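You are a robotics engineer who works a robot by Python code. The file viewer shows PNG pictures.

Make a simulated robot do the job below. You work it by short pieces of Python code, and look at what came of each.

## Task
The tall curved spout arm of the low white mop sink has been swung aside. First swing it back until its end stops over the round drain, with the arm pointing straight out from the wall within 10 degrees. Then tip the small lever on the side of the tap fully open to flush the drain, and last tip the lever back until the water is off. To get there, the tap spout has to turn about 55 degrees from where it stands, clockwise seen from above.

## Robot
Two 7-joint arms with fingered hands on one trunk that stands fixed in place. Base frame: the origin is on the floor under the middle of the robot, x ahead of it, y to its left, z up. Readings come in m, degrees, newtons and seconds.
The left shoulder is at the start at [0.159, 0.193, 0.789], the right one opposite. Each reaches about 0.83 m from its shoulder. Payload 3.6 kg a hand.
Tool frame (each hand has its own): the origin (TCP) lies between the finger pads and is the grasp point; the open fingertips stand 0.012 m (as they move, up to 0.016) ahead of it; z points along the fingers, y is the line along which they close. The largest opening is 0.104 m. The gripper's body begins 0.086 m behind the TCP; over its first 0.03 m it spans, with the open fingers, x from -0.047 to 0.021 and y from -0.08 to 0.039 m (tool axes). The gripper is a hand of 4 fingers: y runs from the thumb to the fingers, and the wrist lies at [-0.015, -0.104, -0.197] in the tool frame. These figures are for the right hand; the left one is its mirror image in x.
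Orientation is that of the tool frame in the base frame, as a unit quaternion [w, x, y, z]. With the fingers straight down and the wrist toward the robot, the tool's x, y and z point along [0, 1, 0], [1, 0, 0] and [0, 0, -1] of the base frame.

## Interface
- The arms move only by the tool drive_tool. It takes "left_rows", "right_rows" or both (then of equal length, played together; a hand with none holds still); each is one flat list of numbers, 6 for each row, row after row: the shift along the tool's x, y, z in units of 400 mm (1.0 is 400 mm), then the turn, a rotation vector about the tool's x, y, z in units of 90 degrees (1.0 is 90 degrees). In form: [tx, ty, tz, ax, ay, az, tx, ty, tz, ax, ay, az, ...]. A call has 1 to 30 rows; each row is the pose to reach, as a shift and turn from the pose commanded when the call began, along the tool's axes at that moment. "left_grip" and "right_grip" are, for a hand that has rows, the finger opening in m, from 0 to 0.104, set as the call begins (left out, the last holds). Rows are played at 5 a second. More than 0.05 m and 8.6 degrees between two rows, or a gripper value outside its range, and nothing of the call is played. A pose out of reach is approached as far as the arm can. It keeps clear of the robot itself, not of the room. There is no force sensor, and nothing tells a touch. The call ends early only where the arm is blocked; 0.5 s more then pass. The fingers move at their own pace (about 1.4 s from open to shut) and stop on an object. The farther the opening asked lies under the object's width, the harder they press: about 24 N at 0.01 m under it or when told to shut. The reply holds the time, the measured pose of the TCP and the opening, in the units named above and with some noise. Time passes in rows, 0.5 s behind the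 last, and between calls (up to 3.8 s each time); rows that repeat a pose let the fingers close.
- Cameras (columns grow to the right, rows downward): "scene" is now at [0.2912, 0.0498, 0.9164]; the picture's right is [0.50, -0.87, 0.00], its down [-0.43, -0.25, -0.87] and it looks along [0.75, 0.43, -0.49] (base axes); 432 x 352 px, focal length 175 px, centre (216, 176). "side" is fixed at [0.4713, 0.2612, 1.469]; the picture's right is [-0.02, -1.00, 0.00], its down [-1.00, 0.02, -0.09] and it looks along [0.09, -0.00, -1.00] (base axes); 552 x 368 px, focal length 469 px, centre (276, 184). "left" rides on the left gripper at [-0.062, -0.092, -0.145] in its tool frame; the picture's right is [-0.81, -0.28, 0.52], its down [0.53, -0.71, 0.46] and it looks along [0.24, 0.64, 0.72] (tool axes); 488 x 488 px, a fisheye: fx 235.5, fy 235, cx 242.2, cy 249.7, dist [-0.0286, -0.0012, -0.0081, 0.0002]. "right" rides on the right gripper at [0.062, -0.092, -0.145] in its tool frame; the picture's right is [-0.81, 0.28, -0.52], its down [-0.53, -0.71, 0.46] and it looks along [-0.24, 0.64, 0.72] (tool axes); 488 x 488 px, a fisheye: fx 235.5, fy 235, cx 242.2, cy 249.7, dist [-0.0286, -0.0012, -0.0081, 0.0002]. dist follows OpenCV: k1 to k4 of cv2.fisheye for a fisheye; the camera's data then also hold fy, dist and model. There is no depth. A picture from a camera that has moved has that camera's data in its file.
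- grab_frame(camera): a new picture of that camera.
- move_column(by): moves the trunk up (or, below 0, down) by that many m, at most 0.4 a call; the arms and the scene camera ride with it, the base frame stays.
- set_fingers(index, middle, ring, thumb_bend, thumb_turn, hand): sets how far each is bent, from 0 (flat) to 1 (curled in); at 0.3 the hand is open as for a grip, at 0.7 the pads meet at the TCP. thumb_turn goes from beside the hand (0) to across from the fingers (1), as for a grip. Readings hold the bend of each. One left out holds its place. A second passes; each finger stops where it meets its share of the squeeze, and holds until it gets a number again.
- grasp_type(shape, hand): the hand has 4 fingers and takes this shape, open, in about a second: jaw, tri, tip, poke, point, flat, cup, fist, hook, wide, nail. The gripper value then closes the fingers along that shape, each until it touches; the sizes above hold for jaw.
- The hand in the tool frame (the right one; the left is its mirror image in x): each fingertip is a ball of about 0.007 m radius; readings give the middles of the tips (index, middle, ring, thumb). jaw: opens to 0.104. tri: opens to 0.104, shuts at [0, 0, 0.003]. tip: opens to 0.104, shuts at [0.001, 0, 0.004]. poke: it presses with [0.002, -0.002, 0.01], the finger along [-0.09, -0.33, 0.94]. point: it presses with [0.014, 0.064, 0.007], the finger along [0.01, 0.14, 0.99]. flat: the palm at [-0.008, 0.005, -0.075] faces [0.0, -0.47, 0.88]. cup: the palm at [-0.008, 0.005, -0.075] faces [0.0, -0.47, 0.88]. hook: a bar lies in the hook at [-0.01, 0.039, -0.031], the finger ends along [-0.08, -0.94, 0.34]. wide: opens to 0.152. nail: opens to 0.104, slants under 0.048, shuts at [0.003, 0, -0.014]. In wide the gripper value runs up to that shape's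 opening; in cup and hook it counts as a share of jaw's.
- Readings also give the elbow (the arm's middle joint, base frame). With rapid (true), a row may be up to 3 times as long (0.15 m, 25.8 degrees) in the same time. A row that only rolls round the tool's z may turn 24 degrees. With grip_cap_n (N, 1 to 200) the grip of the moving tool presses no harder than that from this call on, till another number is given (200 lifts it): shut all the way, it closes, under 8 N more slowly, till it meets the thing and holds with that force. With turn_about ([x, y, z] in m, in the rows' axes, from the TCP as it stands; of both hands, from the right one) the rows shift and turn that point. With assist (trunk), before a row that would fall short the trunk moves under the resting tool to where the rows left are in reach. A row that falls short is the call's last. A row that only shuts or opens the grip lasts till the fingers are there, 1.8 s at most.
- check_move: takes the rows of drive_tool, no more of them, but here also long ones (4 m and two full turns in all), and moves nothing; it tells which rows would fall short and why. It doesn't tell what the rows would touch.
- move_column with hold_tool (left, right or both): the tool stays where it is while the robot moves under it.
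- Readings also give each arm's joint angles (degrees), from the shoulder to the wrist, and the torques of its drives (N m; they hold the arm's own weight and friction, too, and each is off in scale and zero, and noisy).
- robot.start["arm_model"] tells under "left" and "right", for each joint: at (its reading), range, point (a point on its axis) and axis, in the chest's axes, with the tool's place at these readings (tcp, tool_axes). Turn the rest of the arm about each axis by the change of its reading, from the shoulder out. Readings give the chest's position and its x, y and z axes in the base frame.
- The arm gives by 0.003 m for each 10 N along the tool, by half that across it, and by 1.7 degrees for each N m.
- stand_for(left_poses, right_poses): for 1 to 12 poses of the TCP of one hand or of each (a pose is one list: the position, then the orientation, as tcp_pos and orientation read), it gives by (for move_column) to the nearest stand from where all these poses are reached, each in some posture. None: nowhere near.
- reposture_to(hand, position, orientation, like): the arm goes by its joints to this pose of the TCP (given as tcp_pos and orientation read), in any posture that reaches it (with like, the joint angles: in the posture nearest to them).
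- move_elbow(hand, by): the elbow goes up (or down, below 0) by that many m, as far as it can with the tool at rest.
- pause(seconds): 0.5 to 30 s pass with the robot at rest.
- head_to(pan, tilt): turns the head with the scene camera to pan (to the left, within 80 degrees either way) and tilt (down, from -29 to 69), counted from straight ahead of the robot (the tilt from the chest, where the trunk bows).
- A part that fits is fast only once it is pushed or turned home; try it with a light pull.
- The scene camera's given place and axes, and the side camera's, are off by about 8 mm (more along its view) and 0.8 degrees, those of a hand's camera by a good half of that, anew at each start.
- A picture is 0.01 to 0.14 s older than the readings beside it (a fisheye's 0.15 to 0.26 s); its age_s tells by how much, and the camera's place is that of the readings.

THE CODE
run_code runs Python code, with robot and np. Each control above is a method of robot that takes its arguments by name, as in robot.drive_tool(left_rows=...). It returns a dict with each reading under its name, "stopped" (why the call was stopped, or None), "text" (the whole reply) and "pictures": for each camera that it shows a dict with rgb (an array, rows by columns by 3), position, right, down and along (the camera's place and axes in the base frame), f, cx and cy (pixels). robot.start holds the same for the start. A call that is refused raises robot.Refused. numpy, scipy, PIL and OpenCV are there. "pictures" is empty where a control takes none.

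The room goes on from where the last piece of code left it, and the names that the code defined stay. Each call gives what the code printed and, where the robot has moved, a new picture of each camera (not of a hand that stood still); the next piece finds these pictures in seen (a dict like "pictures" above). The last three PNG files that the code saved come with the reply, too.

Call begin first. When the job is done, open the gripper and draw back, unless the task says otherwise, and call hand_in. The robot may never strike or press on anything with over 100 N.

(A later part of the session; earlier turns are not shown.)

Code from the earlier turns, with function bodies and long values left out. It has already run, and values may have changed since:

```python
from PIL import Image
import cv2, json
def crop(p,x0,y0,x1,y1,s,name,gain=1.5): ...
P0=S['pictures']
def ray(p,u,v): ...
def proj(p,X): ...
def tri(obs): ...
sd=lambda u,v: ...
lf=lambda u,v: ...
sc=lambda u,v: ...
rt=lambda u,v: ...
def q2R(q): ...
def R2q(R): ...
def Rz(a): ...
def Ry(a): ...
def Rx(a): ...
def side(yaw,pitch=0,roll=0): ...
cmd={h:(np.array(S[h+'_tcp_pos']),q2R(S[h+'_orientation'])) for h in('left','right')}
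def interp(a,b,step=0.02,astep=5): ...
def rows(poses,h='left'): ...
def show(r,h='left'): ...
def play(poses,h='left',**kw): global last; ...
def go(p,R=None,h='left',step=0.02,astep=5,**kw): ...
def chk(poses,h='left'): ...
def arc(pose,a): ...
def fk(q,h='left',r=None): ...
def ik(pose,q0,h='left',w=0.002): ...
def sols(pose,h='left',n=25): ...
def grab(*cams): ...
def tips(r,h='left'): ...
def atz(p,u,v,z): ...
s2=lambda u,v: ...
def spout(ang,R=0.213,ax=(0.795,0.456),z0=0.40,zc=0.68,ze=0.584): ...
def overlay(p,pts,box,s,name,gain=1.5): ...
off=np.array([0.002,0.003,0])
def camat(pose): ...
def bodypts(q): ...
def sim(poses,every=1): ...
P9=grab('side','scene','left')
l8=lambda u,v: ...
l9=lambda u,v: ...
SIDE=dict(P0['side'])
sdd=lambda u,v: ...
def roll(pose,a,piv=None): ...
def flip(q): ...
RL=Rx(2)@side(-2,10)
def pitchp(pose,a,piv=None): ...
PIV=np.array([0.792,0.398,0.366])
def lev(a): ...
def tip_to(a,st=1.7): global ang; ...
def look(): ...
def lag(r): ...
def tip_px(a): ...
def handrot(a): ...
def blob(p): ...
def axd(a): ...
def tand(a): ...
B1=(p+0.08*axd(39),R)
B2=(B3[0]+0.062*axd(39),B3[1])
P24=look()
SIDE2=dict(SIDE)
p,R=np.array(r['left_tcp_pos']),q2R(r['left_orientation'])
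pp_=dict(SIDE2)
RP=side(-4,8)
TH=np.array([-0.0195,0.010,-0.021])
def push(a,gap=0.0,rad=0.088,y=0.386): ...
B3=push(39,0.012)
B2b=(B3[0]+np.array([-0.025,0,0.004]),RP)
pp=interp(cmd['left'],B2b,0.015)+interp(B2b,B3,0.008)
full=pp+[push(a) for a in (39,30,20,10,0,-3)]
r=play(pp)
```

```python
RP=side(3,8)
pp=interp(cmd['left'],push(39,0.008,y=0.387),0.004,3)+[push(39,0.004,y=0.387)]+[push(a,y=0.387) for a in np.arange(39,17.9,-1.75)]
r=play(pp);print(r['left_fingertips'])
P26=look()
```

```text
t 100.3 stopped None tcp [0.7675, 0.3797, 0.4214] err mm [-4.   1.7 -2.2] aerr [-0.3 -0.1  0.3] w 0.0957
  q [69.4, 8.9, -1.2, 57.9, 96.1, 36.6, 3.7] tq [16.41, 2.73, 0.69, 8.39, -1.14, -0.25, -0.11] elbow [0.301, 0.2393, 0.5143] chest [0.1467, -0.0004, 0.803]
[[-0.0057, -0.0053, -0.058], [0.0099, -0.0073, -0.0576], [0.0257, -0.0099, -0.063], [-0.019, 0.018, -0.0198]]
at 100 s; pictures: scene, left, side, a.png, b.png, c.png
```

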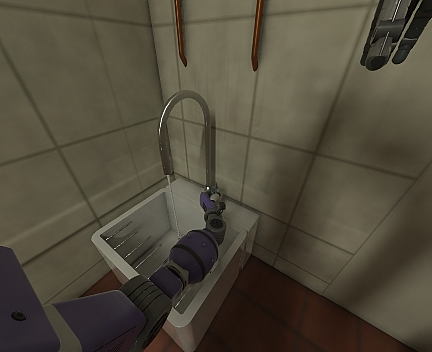

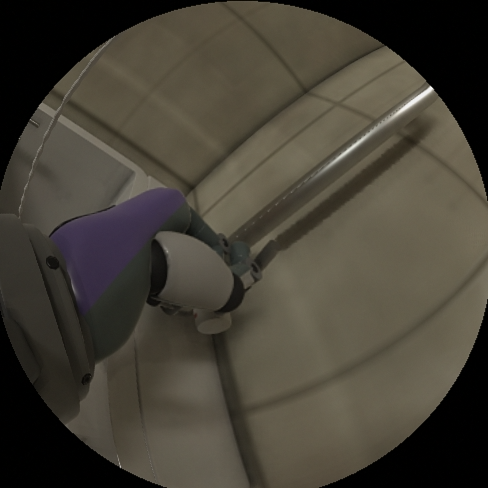

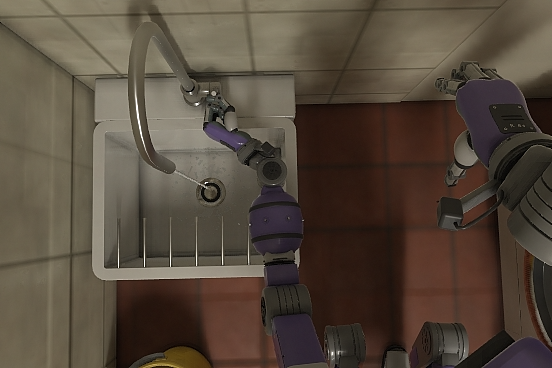

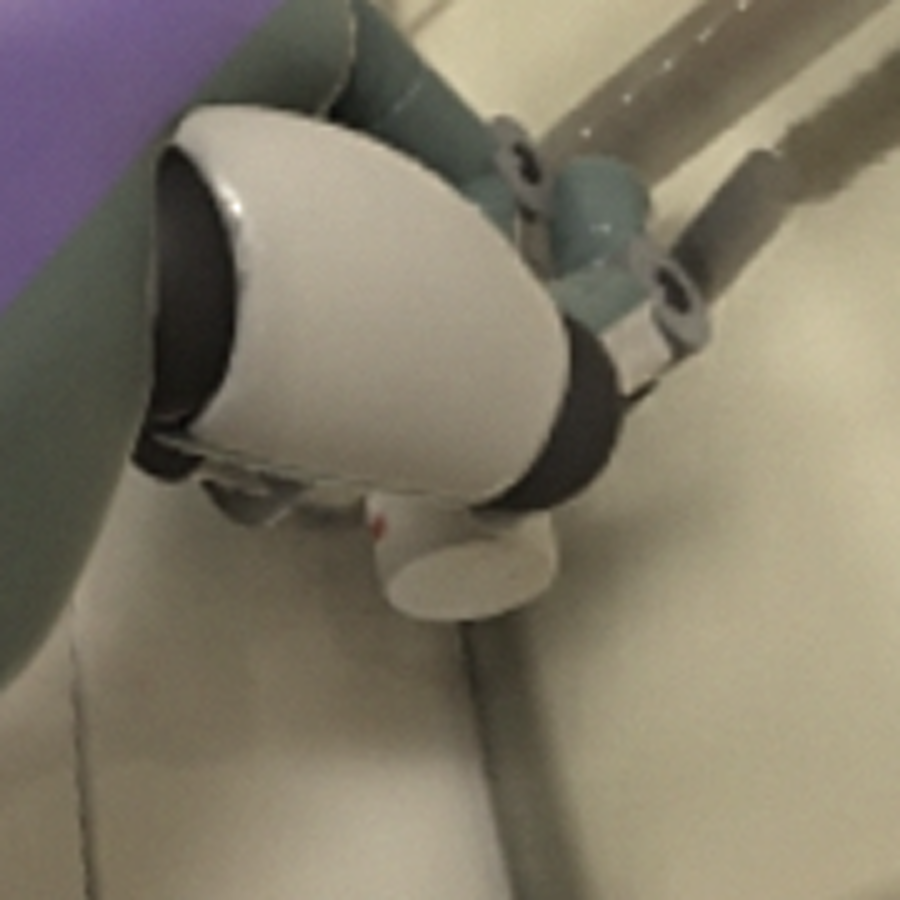

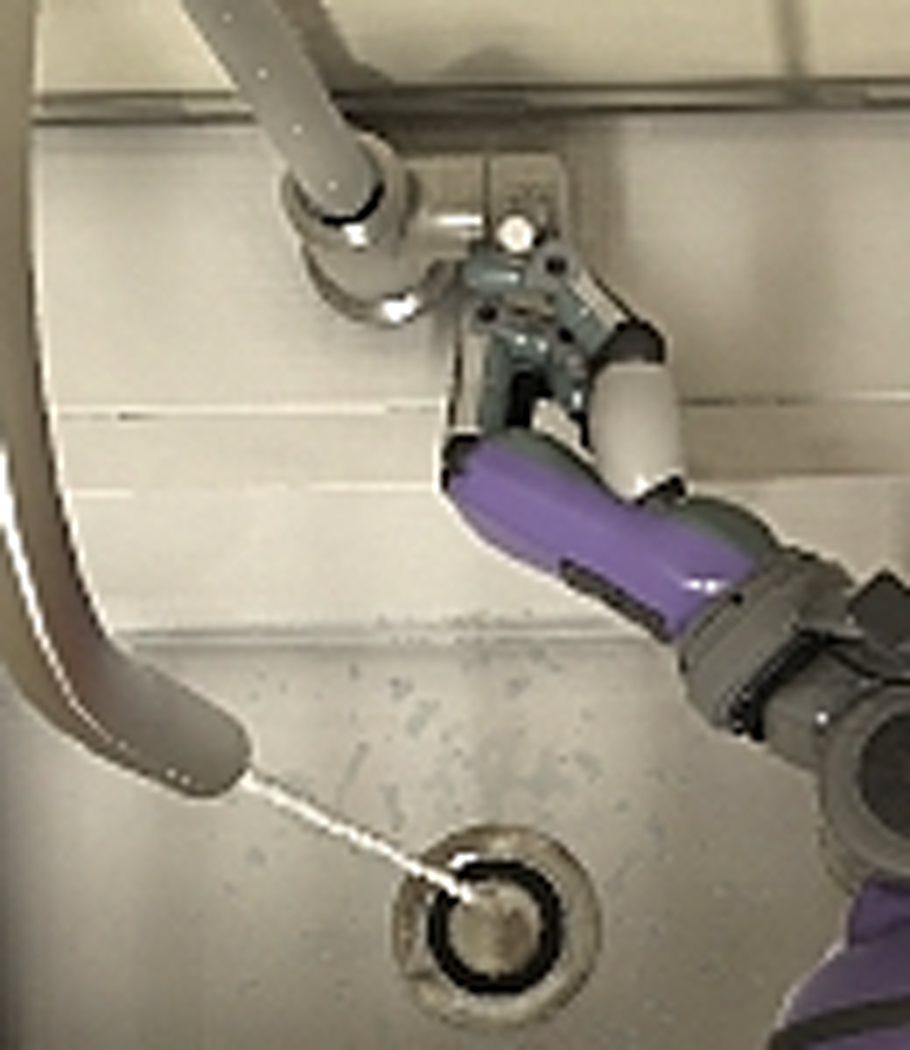

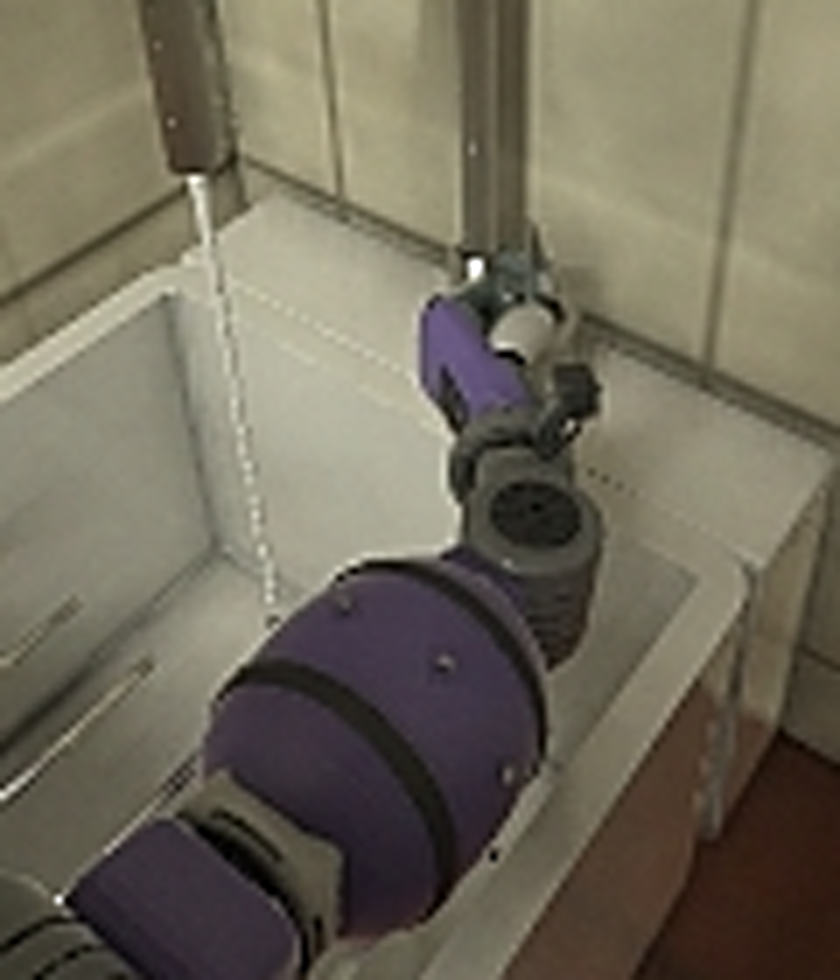

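```python
r=play([push(a,y=0.387) for a in np.arange(16.5,-0.1,-1.5)]);print(r['left_fingertips'])
Pa=grab('side')
r=play([push(a,y=0.387) for a in (-1,-2)]);print(r['left_fingertips'])
r=robot.pause(seconds=0.5);last=r;show(r)
P27=look()
def strip(ps,name,box=(200,62,230,102),s=10):
    x0,y0,x1,y1=box
    Image.fromarray(np.hstack([cv2.resize(np.clip(p['rgb'][y0:y1,x0:x1]*1.5,0,255).astype(np.uint8),None,fx=s,fy=s,interpolation=cv2.INTER_CUBIC) for p in ps])).save(name)
strip([P0['side'],Pa['side'],P27['side']],'a.png')
```

```text
t 103.2 stopped None tcp [0.7956, 0.3788, 0.4301] err mm [-2.5  0.8 -1.7] aerr [-0.2 -0.1  0.4] w 0.0957
  q [75.5, 8.9, -2.2, 50.3, 94.0, 36.4, 6.5] tq [17.02, 1.66, 0.36, 8.35, -1.09, -0.33, -0.14] elbow [0.3312, 0.2418, 0.5287] chest [0.1466, -0.0004, 0.803]
[[-0.0057, -0.0053, -0.058], [0.0099, -0.0073, -0.0576], [0.0257, -0.0099, -0.063], [-0.0202, 0.0178, -0.0198]]
t 103.9 stopped None tcp [0.7977, 0.3794, 0.4319] err mm [-3.5  1.4 -0.2] aerr [-0.2 -0.1  0.4] w 0.0957
  q [76.1, 8.8, -2.4, 49.4, 93.7, 36.6, 6.9] tq [17.36, 0.43, 0.01, 7.69, -1.21, -0.51, -0.08] elbow [0.33, 0.2369, 0.5326] chest [0.1465, -0.0004, 0.8031]
[[-0.0057, -0.0053, -0.058], [0.0099, -0.0073, -0.0576], [0.0257, -0.0099, -0.063], [-0.0192, 0.0182, -0.0194]]
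t 104.4 stopped None tcp [0.7977, 0.3793, 0.4319] err mm [-3.5  1.3 -0.2] aerr [-0.2 -0.2  0.4] w 0.0957
  q [76.1, 8.8, -2.4, 49.4, 93.6, 36.6, 6.9] tq [17.13, 0.79, -0.04, 7.85, -1.15, -0.6, -0.15] elbow [0.3313, 0.2405, 0.5353] chest [0.1465, -0.0004, 0.8031]
at 104 s; pictures: scene, left, side, b.png, c.png, a.png
```

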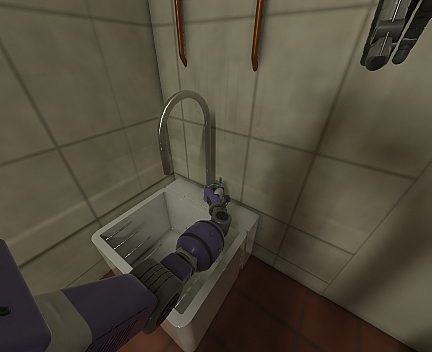

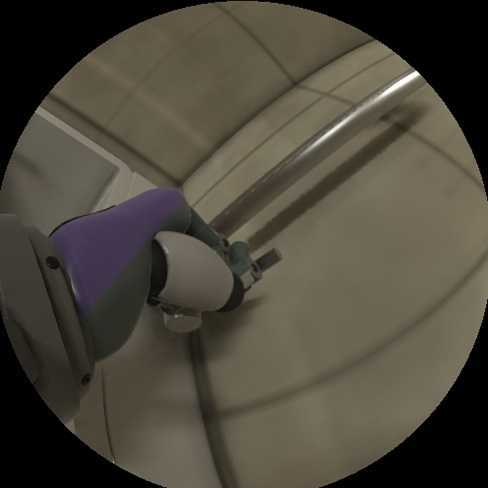

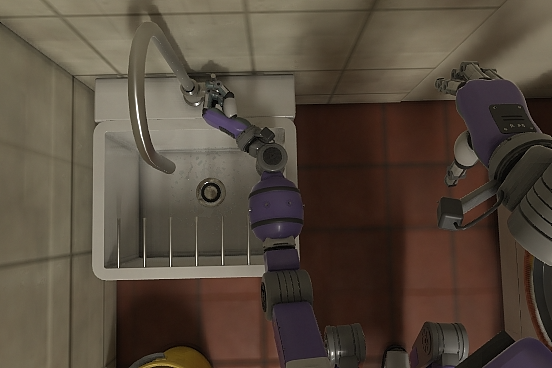

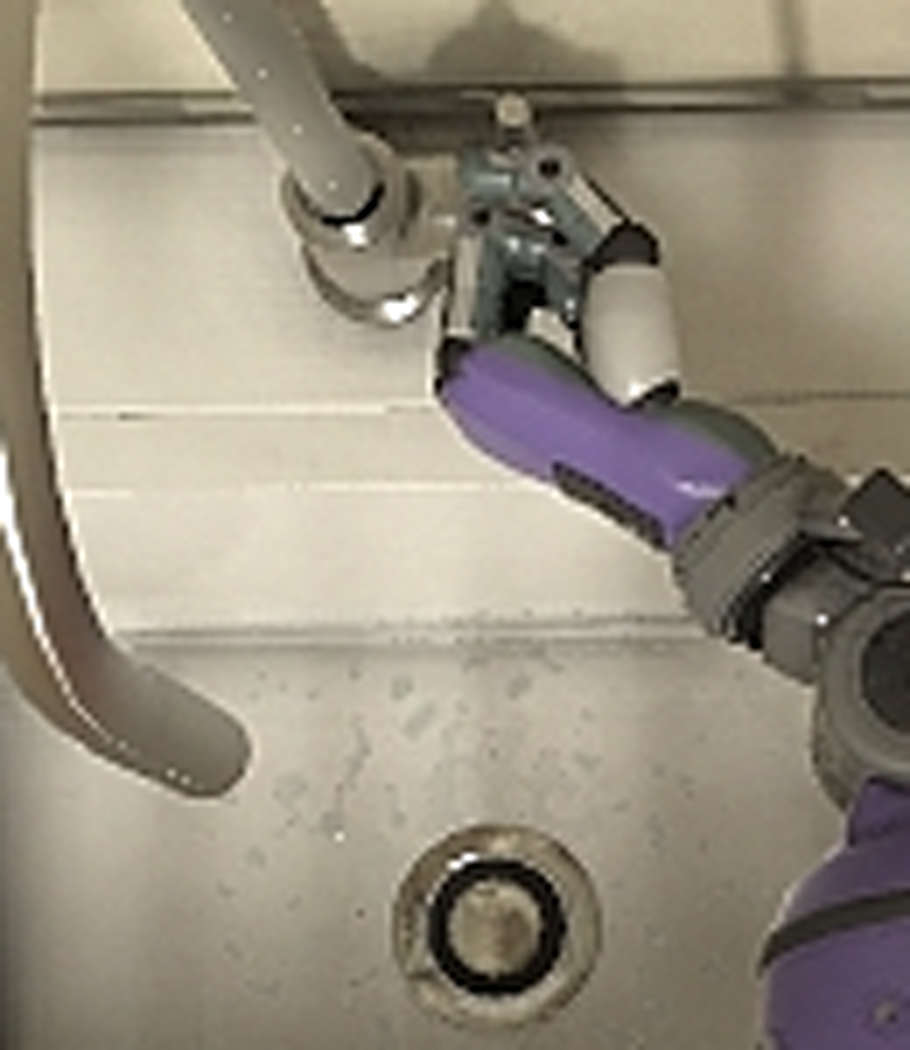

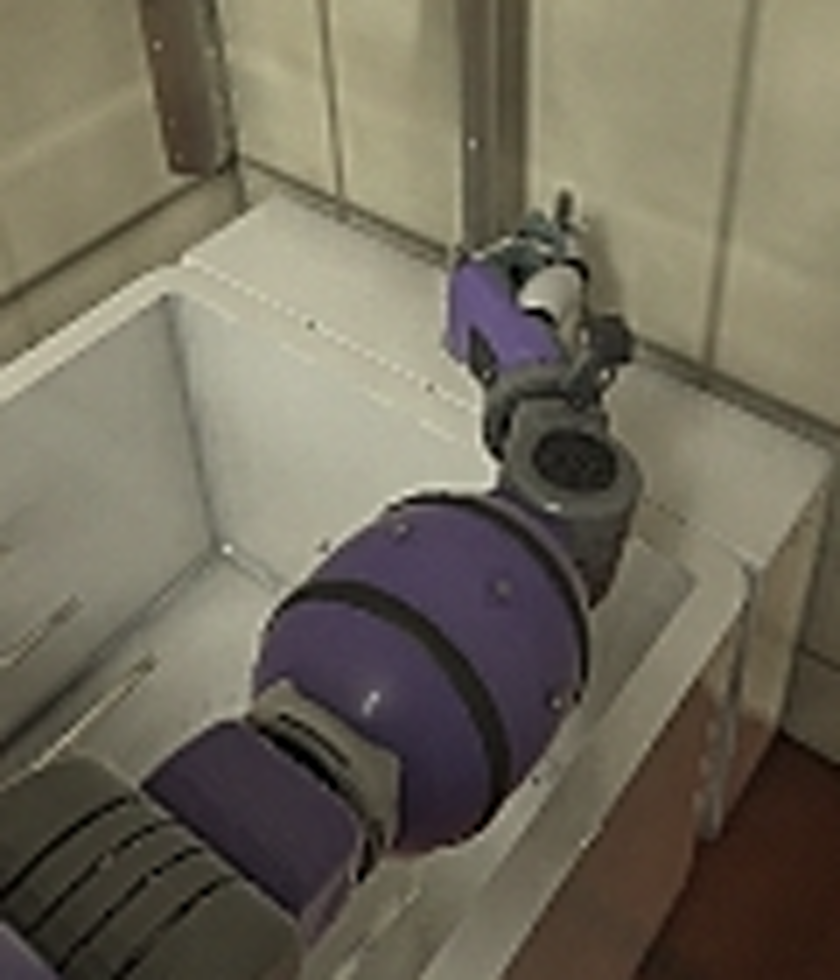

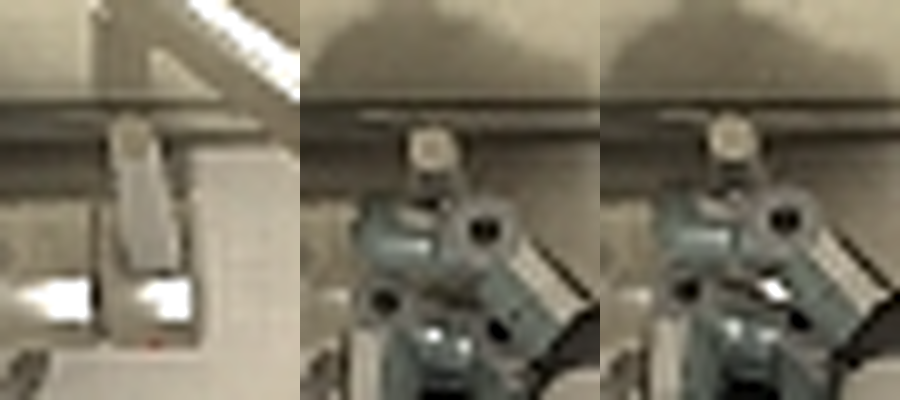

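```python
r=play([push(-3.2,y=0.387)]*2)
Pb=grab('side')
p,R=cmd['left']
C1=(p+np.array([-0.05,0,0.005]),R)
C2=(np.array([0.66,0.27,0.48]),side(-15,10))
pp=interp(cmd['left'],C1,0.008)+interp(C1,C2,0.02)
sim(pp,3)
r=play(pp)
r=robot.pause(seconds=1.0);last=r
P28=look()
strip([P9['side'],Pb['side'],P28['side']],'a.png')
```

```text
t 105.0 stopped None tcp [0.7977, 0.3793, 0.4317] err mm [-5.3  1.3 -0.6] aerr [-0.3 -0.3  0.5] w 0.0957
  q [76.3, 8.8, -2.5, 49.0, 93.3, 36.7, 7.5] tq [19.0, 2.94, 0.36, 8.12, -1.17, -0.61, -0.16] elbow [0.3322, 0.24, 0.5335] chest [0.1462, -0.0006, 0.8031]
[0.796 0.378 0.433] [75.  9. -2. 52. 95. 36.  5.] 0.0 elb [0.33 0.24 0.53] wr [0.6  0.26 0.45] spout 0.019 zmin 0.386
[0.774 0.378 0.435] [70.  8.  0. 61. 99. 36. -1.] 0.0 elb [0.3  0.24 0.51] wr [0.58 0.26 0.45] spout 0.035 zmin 0.388
[0.753 0.378 0.437] [ 65.   8.   2.  68. 102.  35.  -6.] 0.0 elb [0.28 0.24 0.5 ] wr [0.56 0.26 0.45] spout 0.051 zmin 0.39
[0.718 0.337 0.453] [ 55.   8.   0.  85. 114.  34. -20.] 0.0 elb [0.23 0.24 0.49] wr [0.51 0.25 0.47] spout 0.098 zmin 0.408
[0.683 0.297 0.469] [ 46.  11.  -4.  99. 125.  35. -29.] 0.0 elb [0.18 0.25 0.48] wr [0.47 0.23 0.49] spout 0.126 zmin 0.421
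[0.66 0.27 0.48] [ 42.  14.  -6. 107. 130.  36. -33.] 0.0 elb [0.16 0.26 0.48] wr [0.44 0.22 0.5 ] spout 0.134 zmin 0.423
t 108.4 stopped None tcp [0.6627, 0.2698, 0.4817] err mm [ 2.7 -0.2  1.7] aerr [ 0.1  0.1 -0.1] w 0.0957
  q [42.8, 18.2, -10.2, 106.5, 129.4, 40.1, -28.5] tq [7.09, 2.23, 2.64, 6.77, -0.65, -0.28, -0.01] elbow [0.1637, 0.2839, 0.4909] chest [0.1466, -0.0005, 0.8035]
at 109 s; pictures: scene, left, side, b.png, c.png, a.png
```

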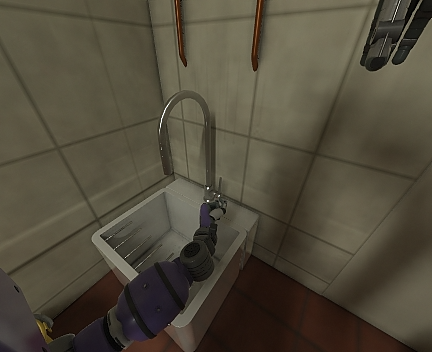

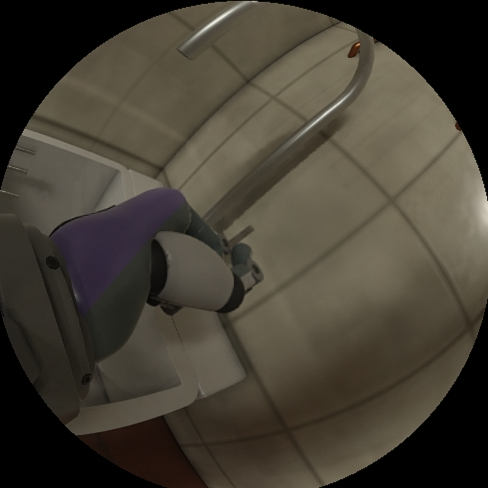

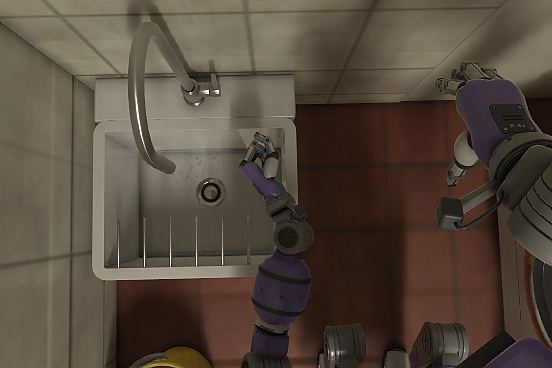

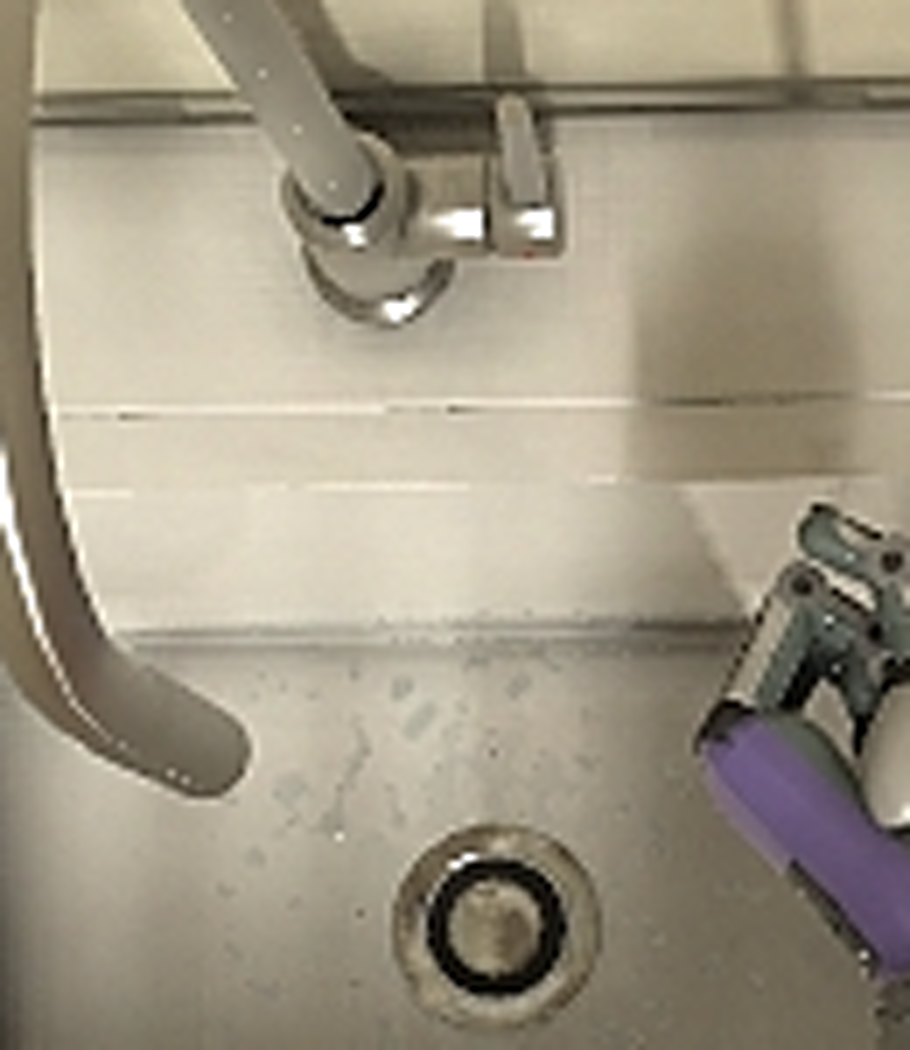

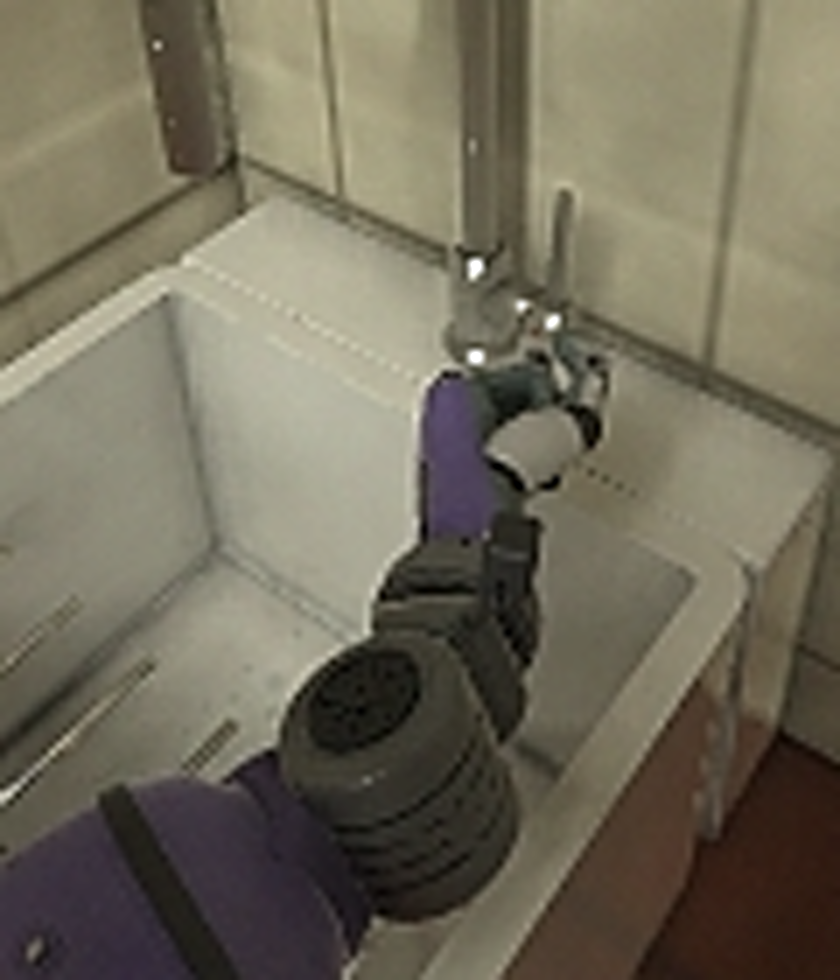

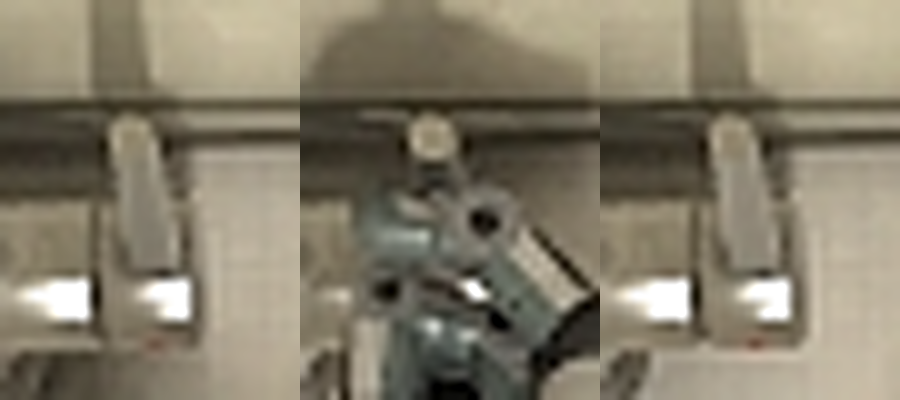

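```python
C3=(np.array([0.59,0.15,0.53]),side(-40,8))
pp=interp(cmd['left'],C3,0.02);sim(pp,3);c=chk(pp)
if 'every row' in c['text']: r=play(pp)
r=robot.grasp_type(shape='jaw',hand='left');last=r
r=play([cmd['left']],left_grip=0.104,grip_cap_n=200)
r=robot.pause(seconds=2.0);last=r;show(r)
PF=grab('side','scene','left','right')
overlay(PF['side'],[x+off for x in spout(0,zc=0.70)],(80,0,320,290),3,'a.png')
e=atz(PF['side'],100+(279+.5)/4-.5,(671+.5)/4-.5,0.584);ax=atz(*sd(295,435),0.398);dr=atz(*sd(405,962),0.035)
w0=atz(PF['side'],96,78,0.317);w1=atz(PF['side'],294,74.5,0.317)
print('end',e,'axis',ax,'drain',dr,'angle',np.degrees(np.arctan2(ax[1]-e[1],ax[0]-e[0])),'wall dir',np.degrees(np.arctan2(w1[0]-w0[0],w0[1]-w1[1])))
```

```text
[0.651 0.255 0.486] [ 41.  20. -11. 110. 131.  39. -29.] 0.0 elb [0.15 0.29 0.49] wr [0.43 0.22 0.5 ] spout 0.14 zmin 0.432
[0.625 0.21  0.505] [ 37.  24. -14. 118. 136.  37. -31.] 0.0 elb [0.13 0.31 0.5 ] wr [0.4  0.21 0.52] spout 0.164 zmin 0.441
[0.599 0.165 0.524] [ 34.  29. -18. 124. 140.  35. -33.] 0.0 elb [0.12 0.34 0.51] wr [0.38 0.2  0.54] spout 0.195 zmin 0.453
[0.59 0.15 0.53] [ 34.  31. -19. 126. 142.  34. -34.] 0.0 elb [0.12 0.34 0.52] wr [0.37 0.2  0.54] spout 0.206 zmin 0.457
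every row is in reach
left fingertips at the last pose, as now bent (base frame): [[0.543, 0.183, 0.544], [0.541, 0.182, 0.528], [0.533, 0.185, 0.514], [0.589, 0.174, 0.552]]
t 111.4 stopped None tcp [0.5886, 0.1494, 0.5301] err mm [-1.4 -0.6  0.1] aerr [ 0.2 -0.1  0.2] w 0.0957
  q [34.0, 30.5, -19.7, 125.9, 140.5, 34.3, -33.5] tq [4.68, 2.84, 3.73, 6.4, -0.66, -0.24, 0.02] elbow [0.1221, 0.3423, 0.5174] chest [0.1466, -0.0006, 0.8035]
t 112.8 stopped None tcp [0.5896, 0.1511, 0.5292] err mm [-0.4  1.1 -0.8] aerr [ 0.2 -0.1  0.2] w 0.099
  q [34.0, 30.7, -19.5, 125.9, 140.5, 34.1, -33.4] tq [4.74, 2.98, 3.66, 6.39, -0.65, -0.31, 0.0] elbow [0.1235, 0.3439, 0.5194] chest [0.1466, -0.0005, 0.8035]
t 114.8 stopped None tcp [0.5896, 0.1511, 0.5292] err mm [-0.4  1.1 -0.8] aerr [ 0.2 -0.1  0.2] w 0.099
  q [34.0, 30.7, -19.5, 125.9, 140.5, 34.1, -33.4] tq [4.92, 3.2, 3.71, 6.46, -0.67, -0.31, -0.02] elbow [0.1217, 0.3426, 0.514] chest [0.1466, -0.0005, 0.8035]
end [0.5846 0.4609 0.584 ] axis [0.797  0.4572 0.398 ] drain [0.5759 0.459  0.035 ] angle -1.0021219016053062 wall dir -0.34924090777672806
at 115 s; pictures: scene, left, side, a.png
```

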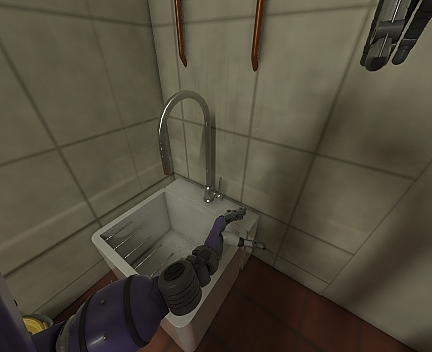

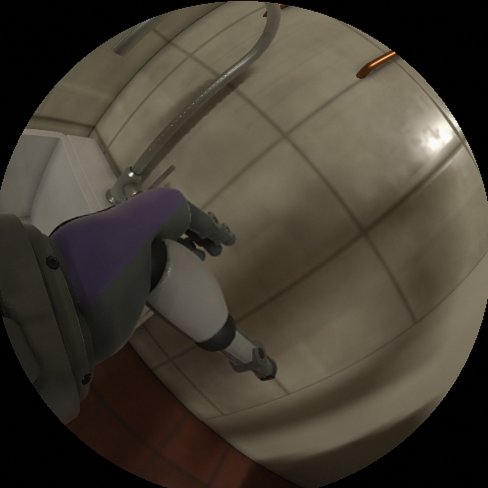

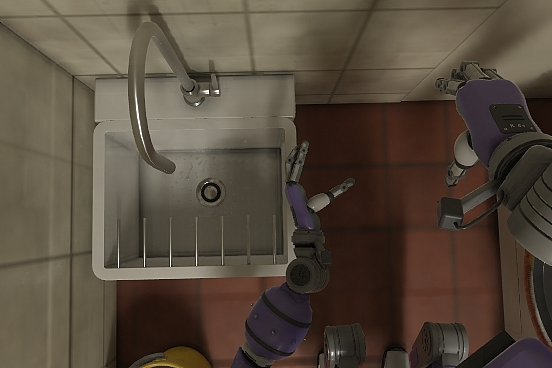

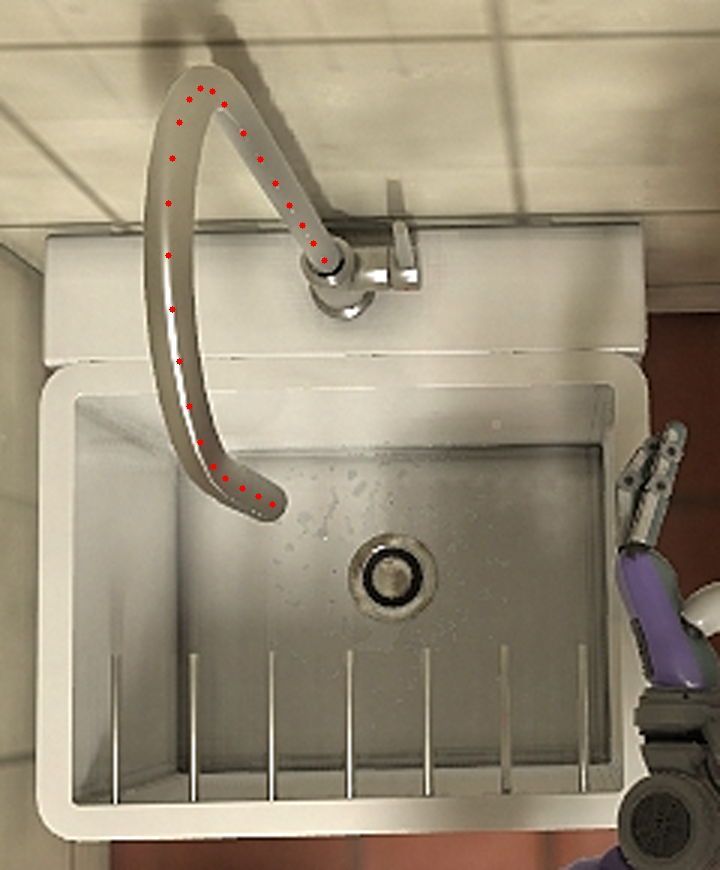

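Request:
hand_in()

```text
Handed in.
```

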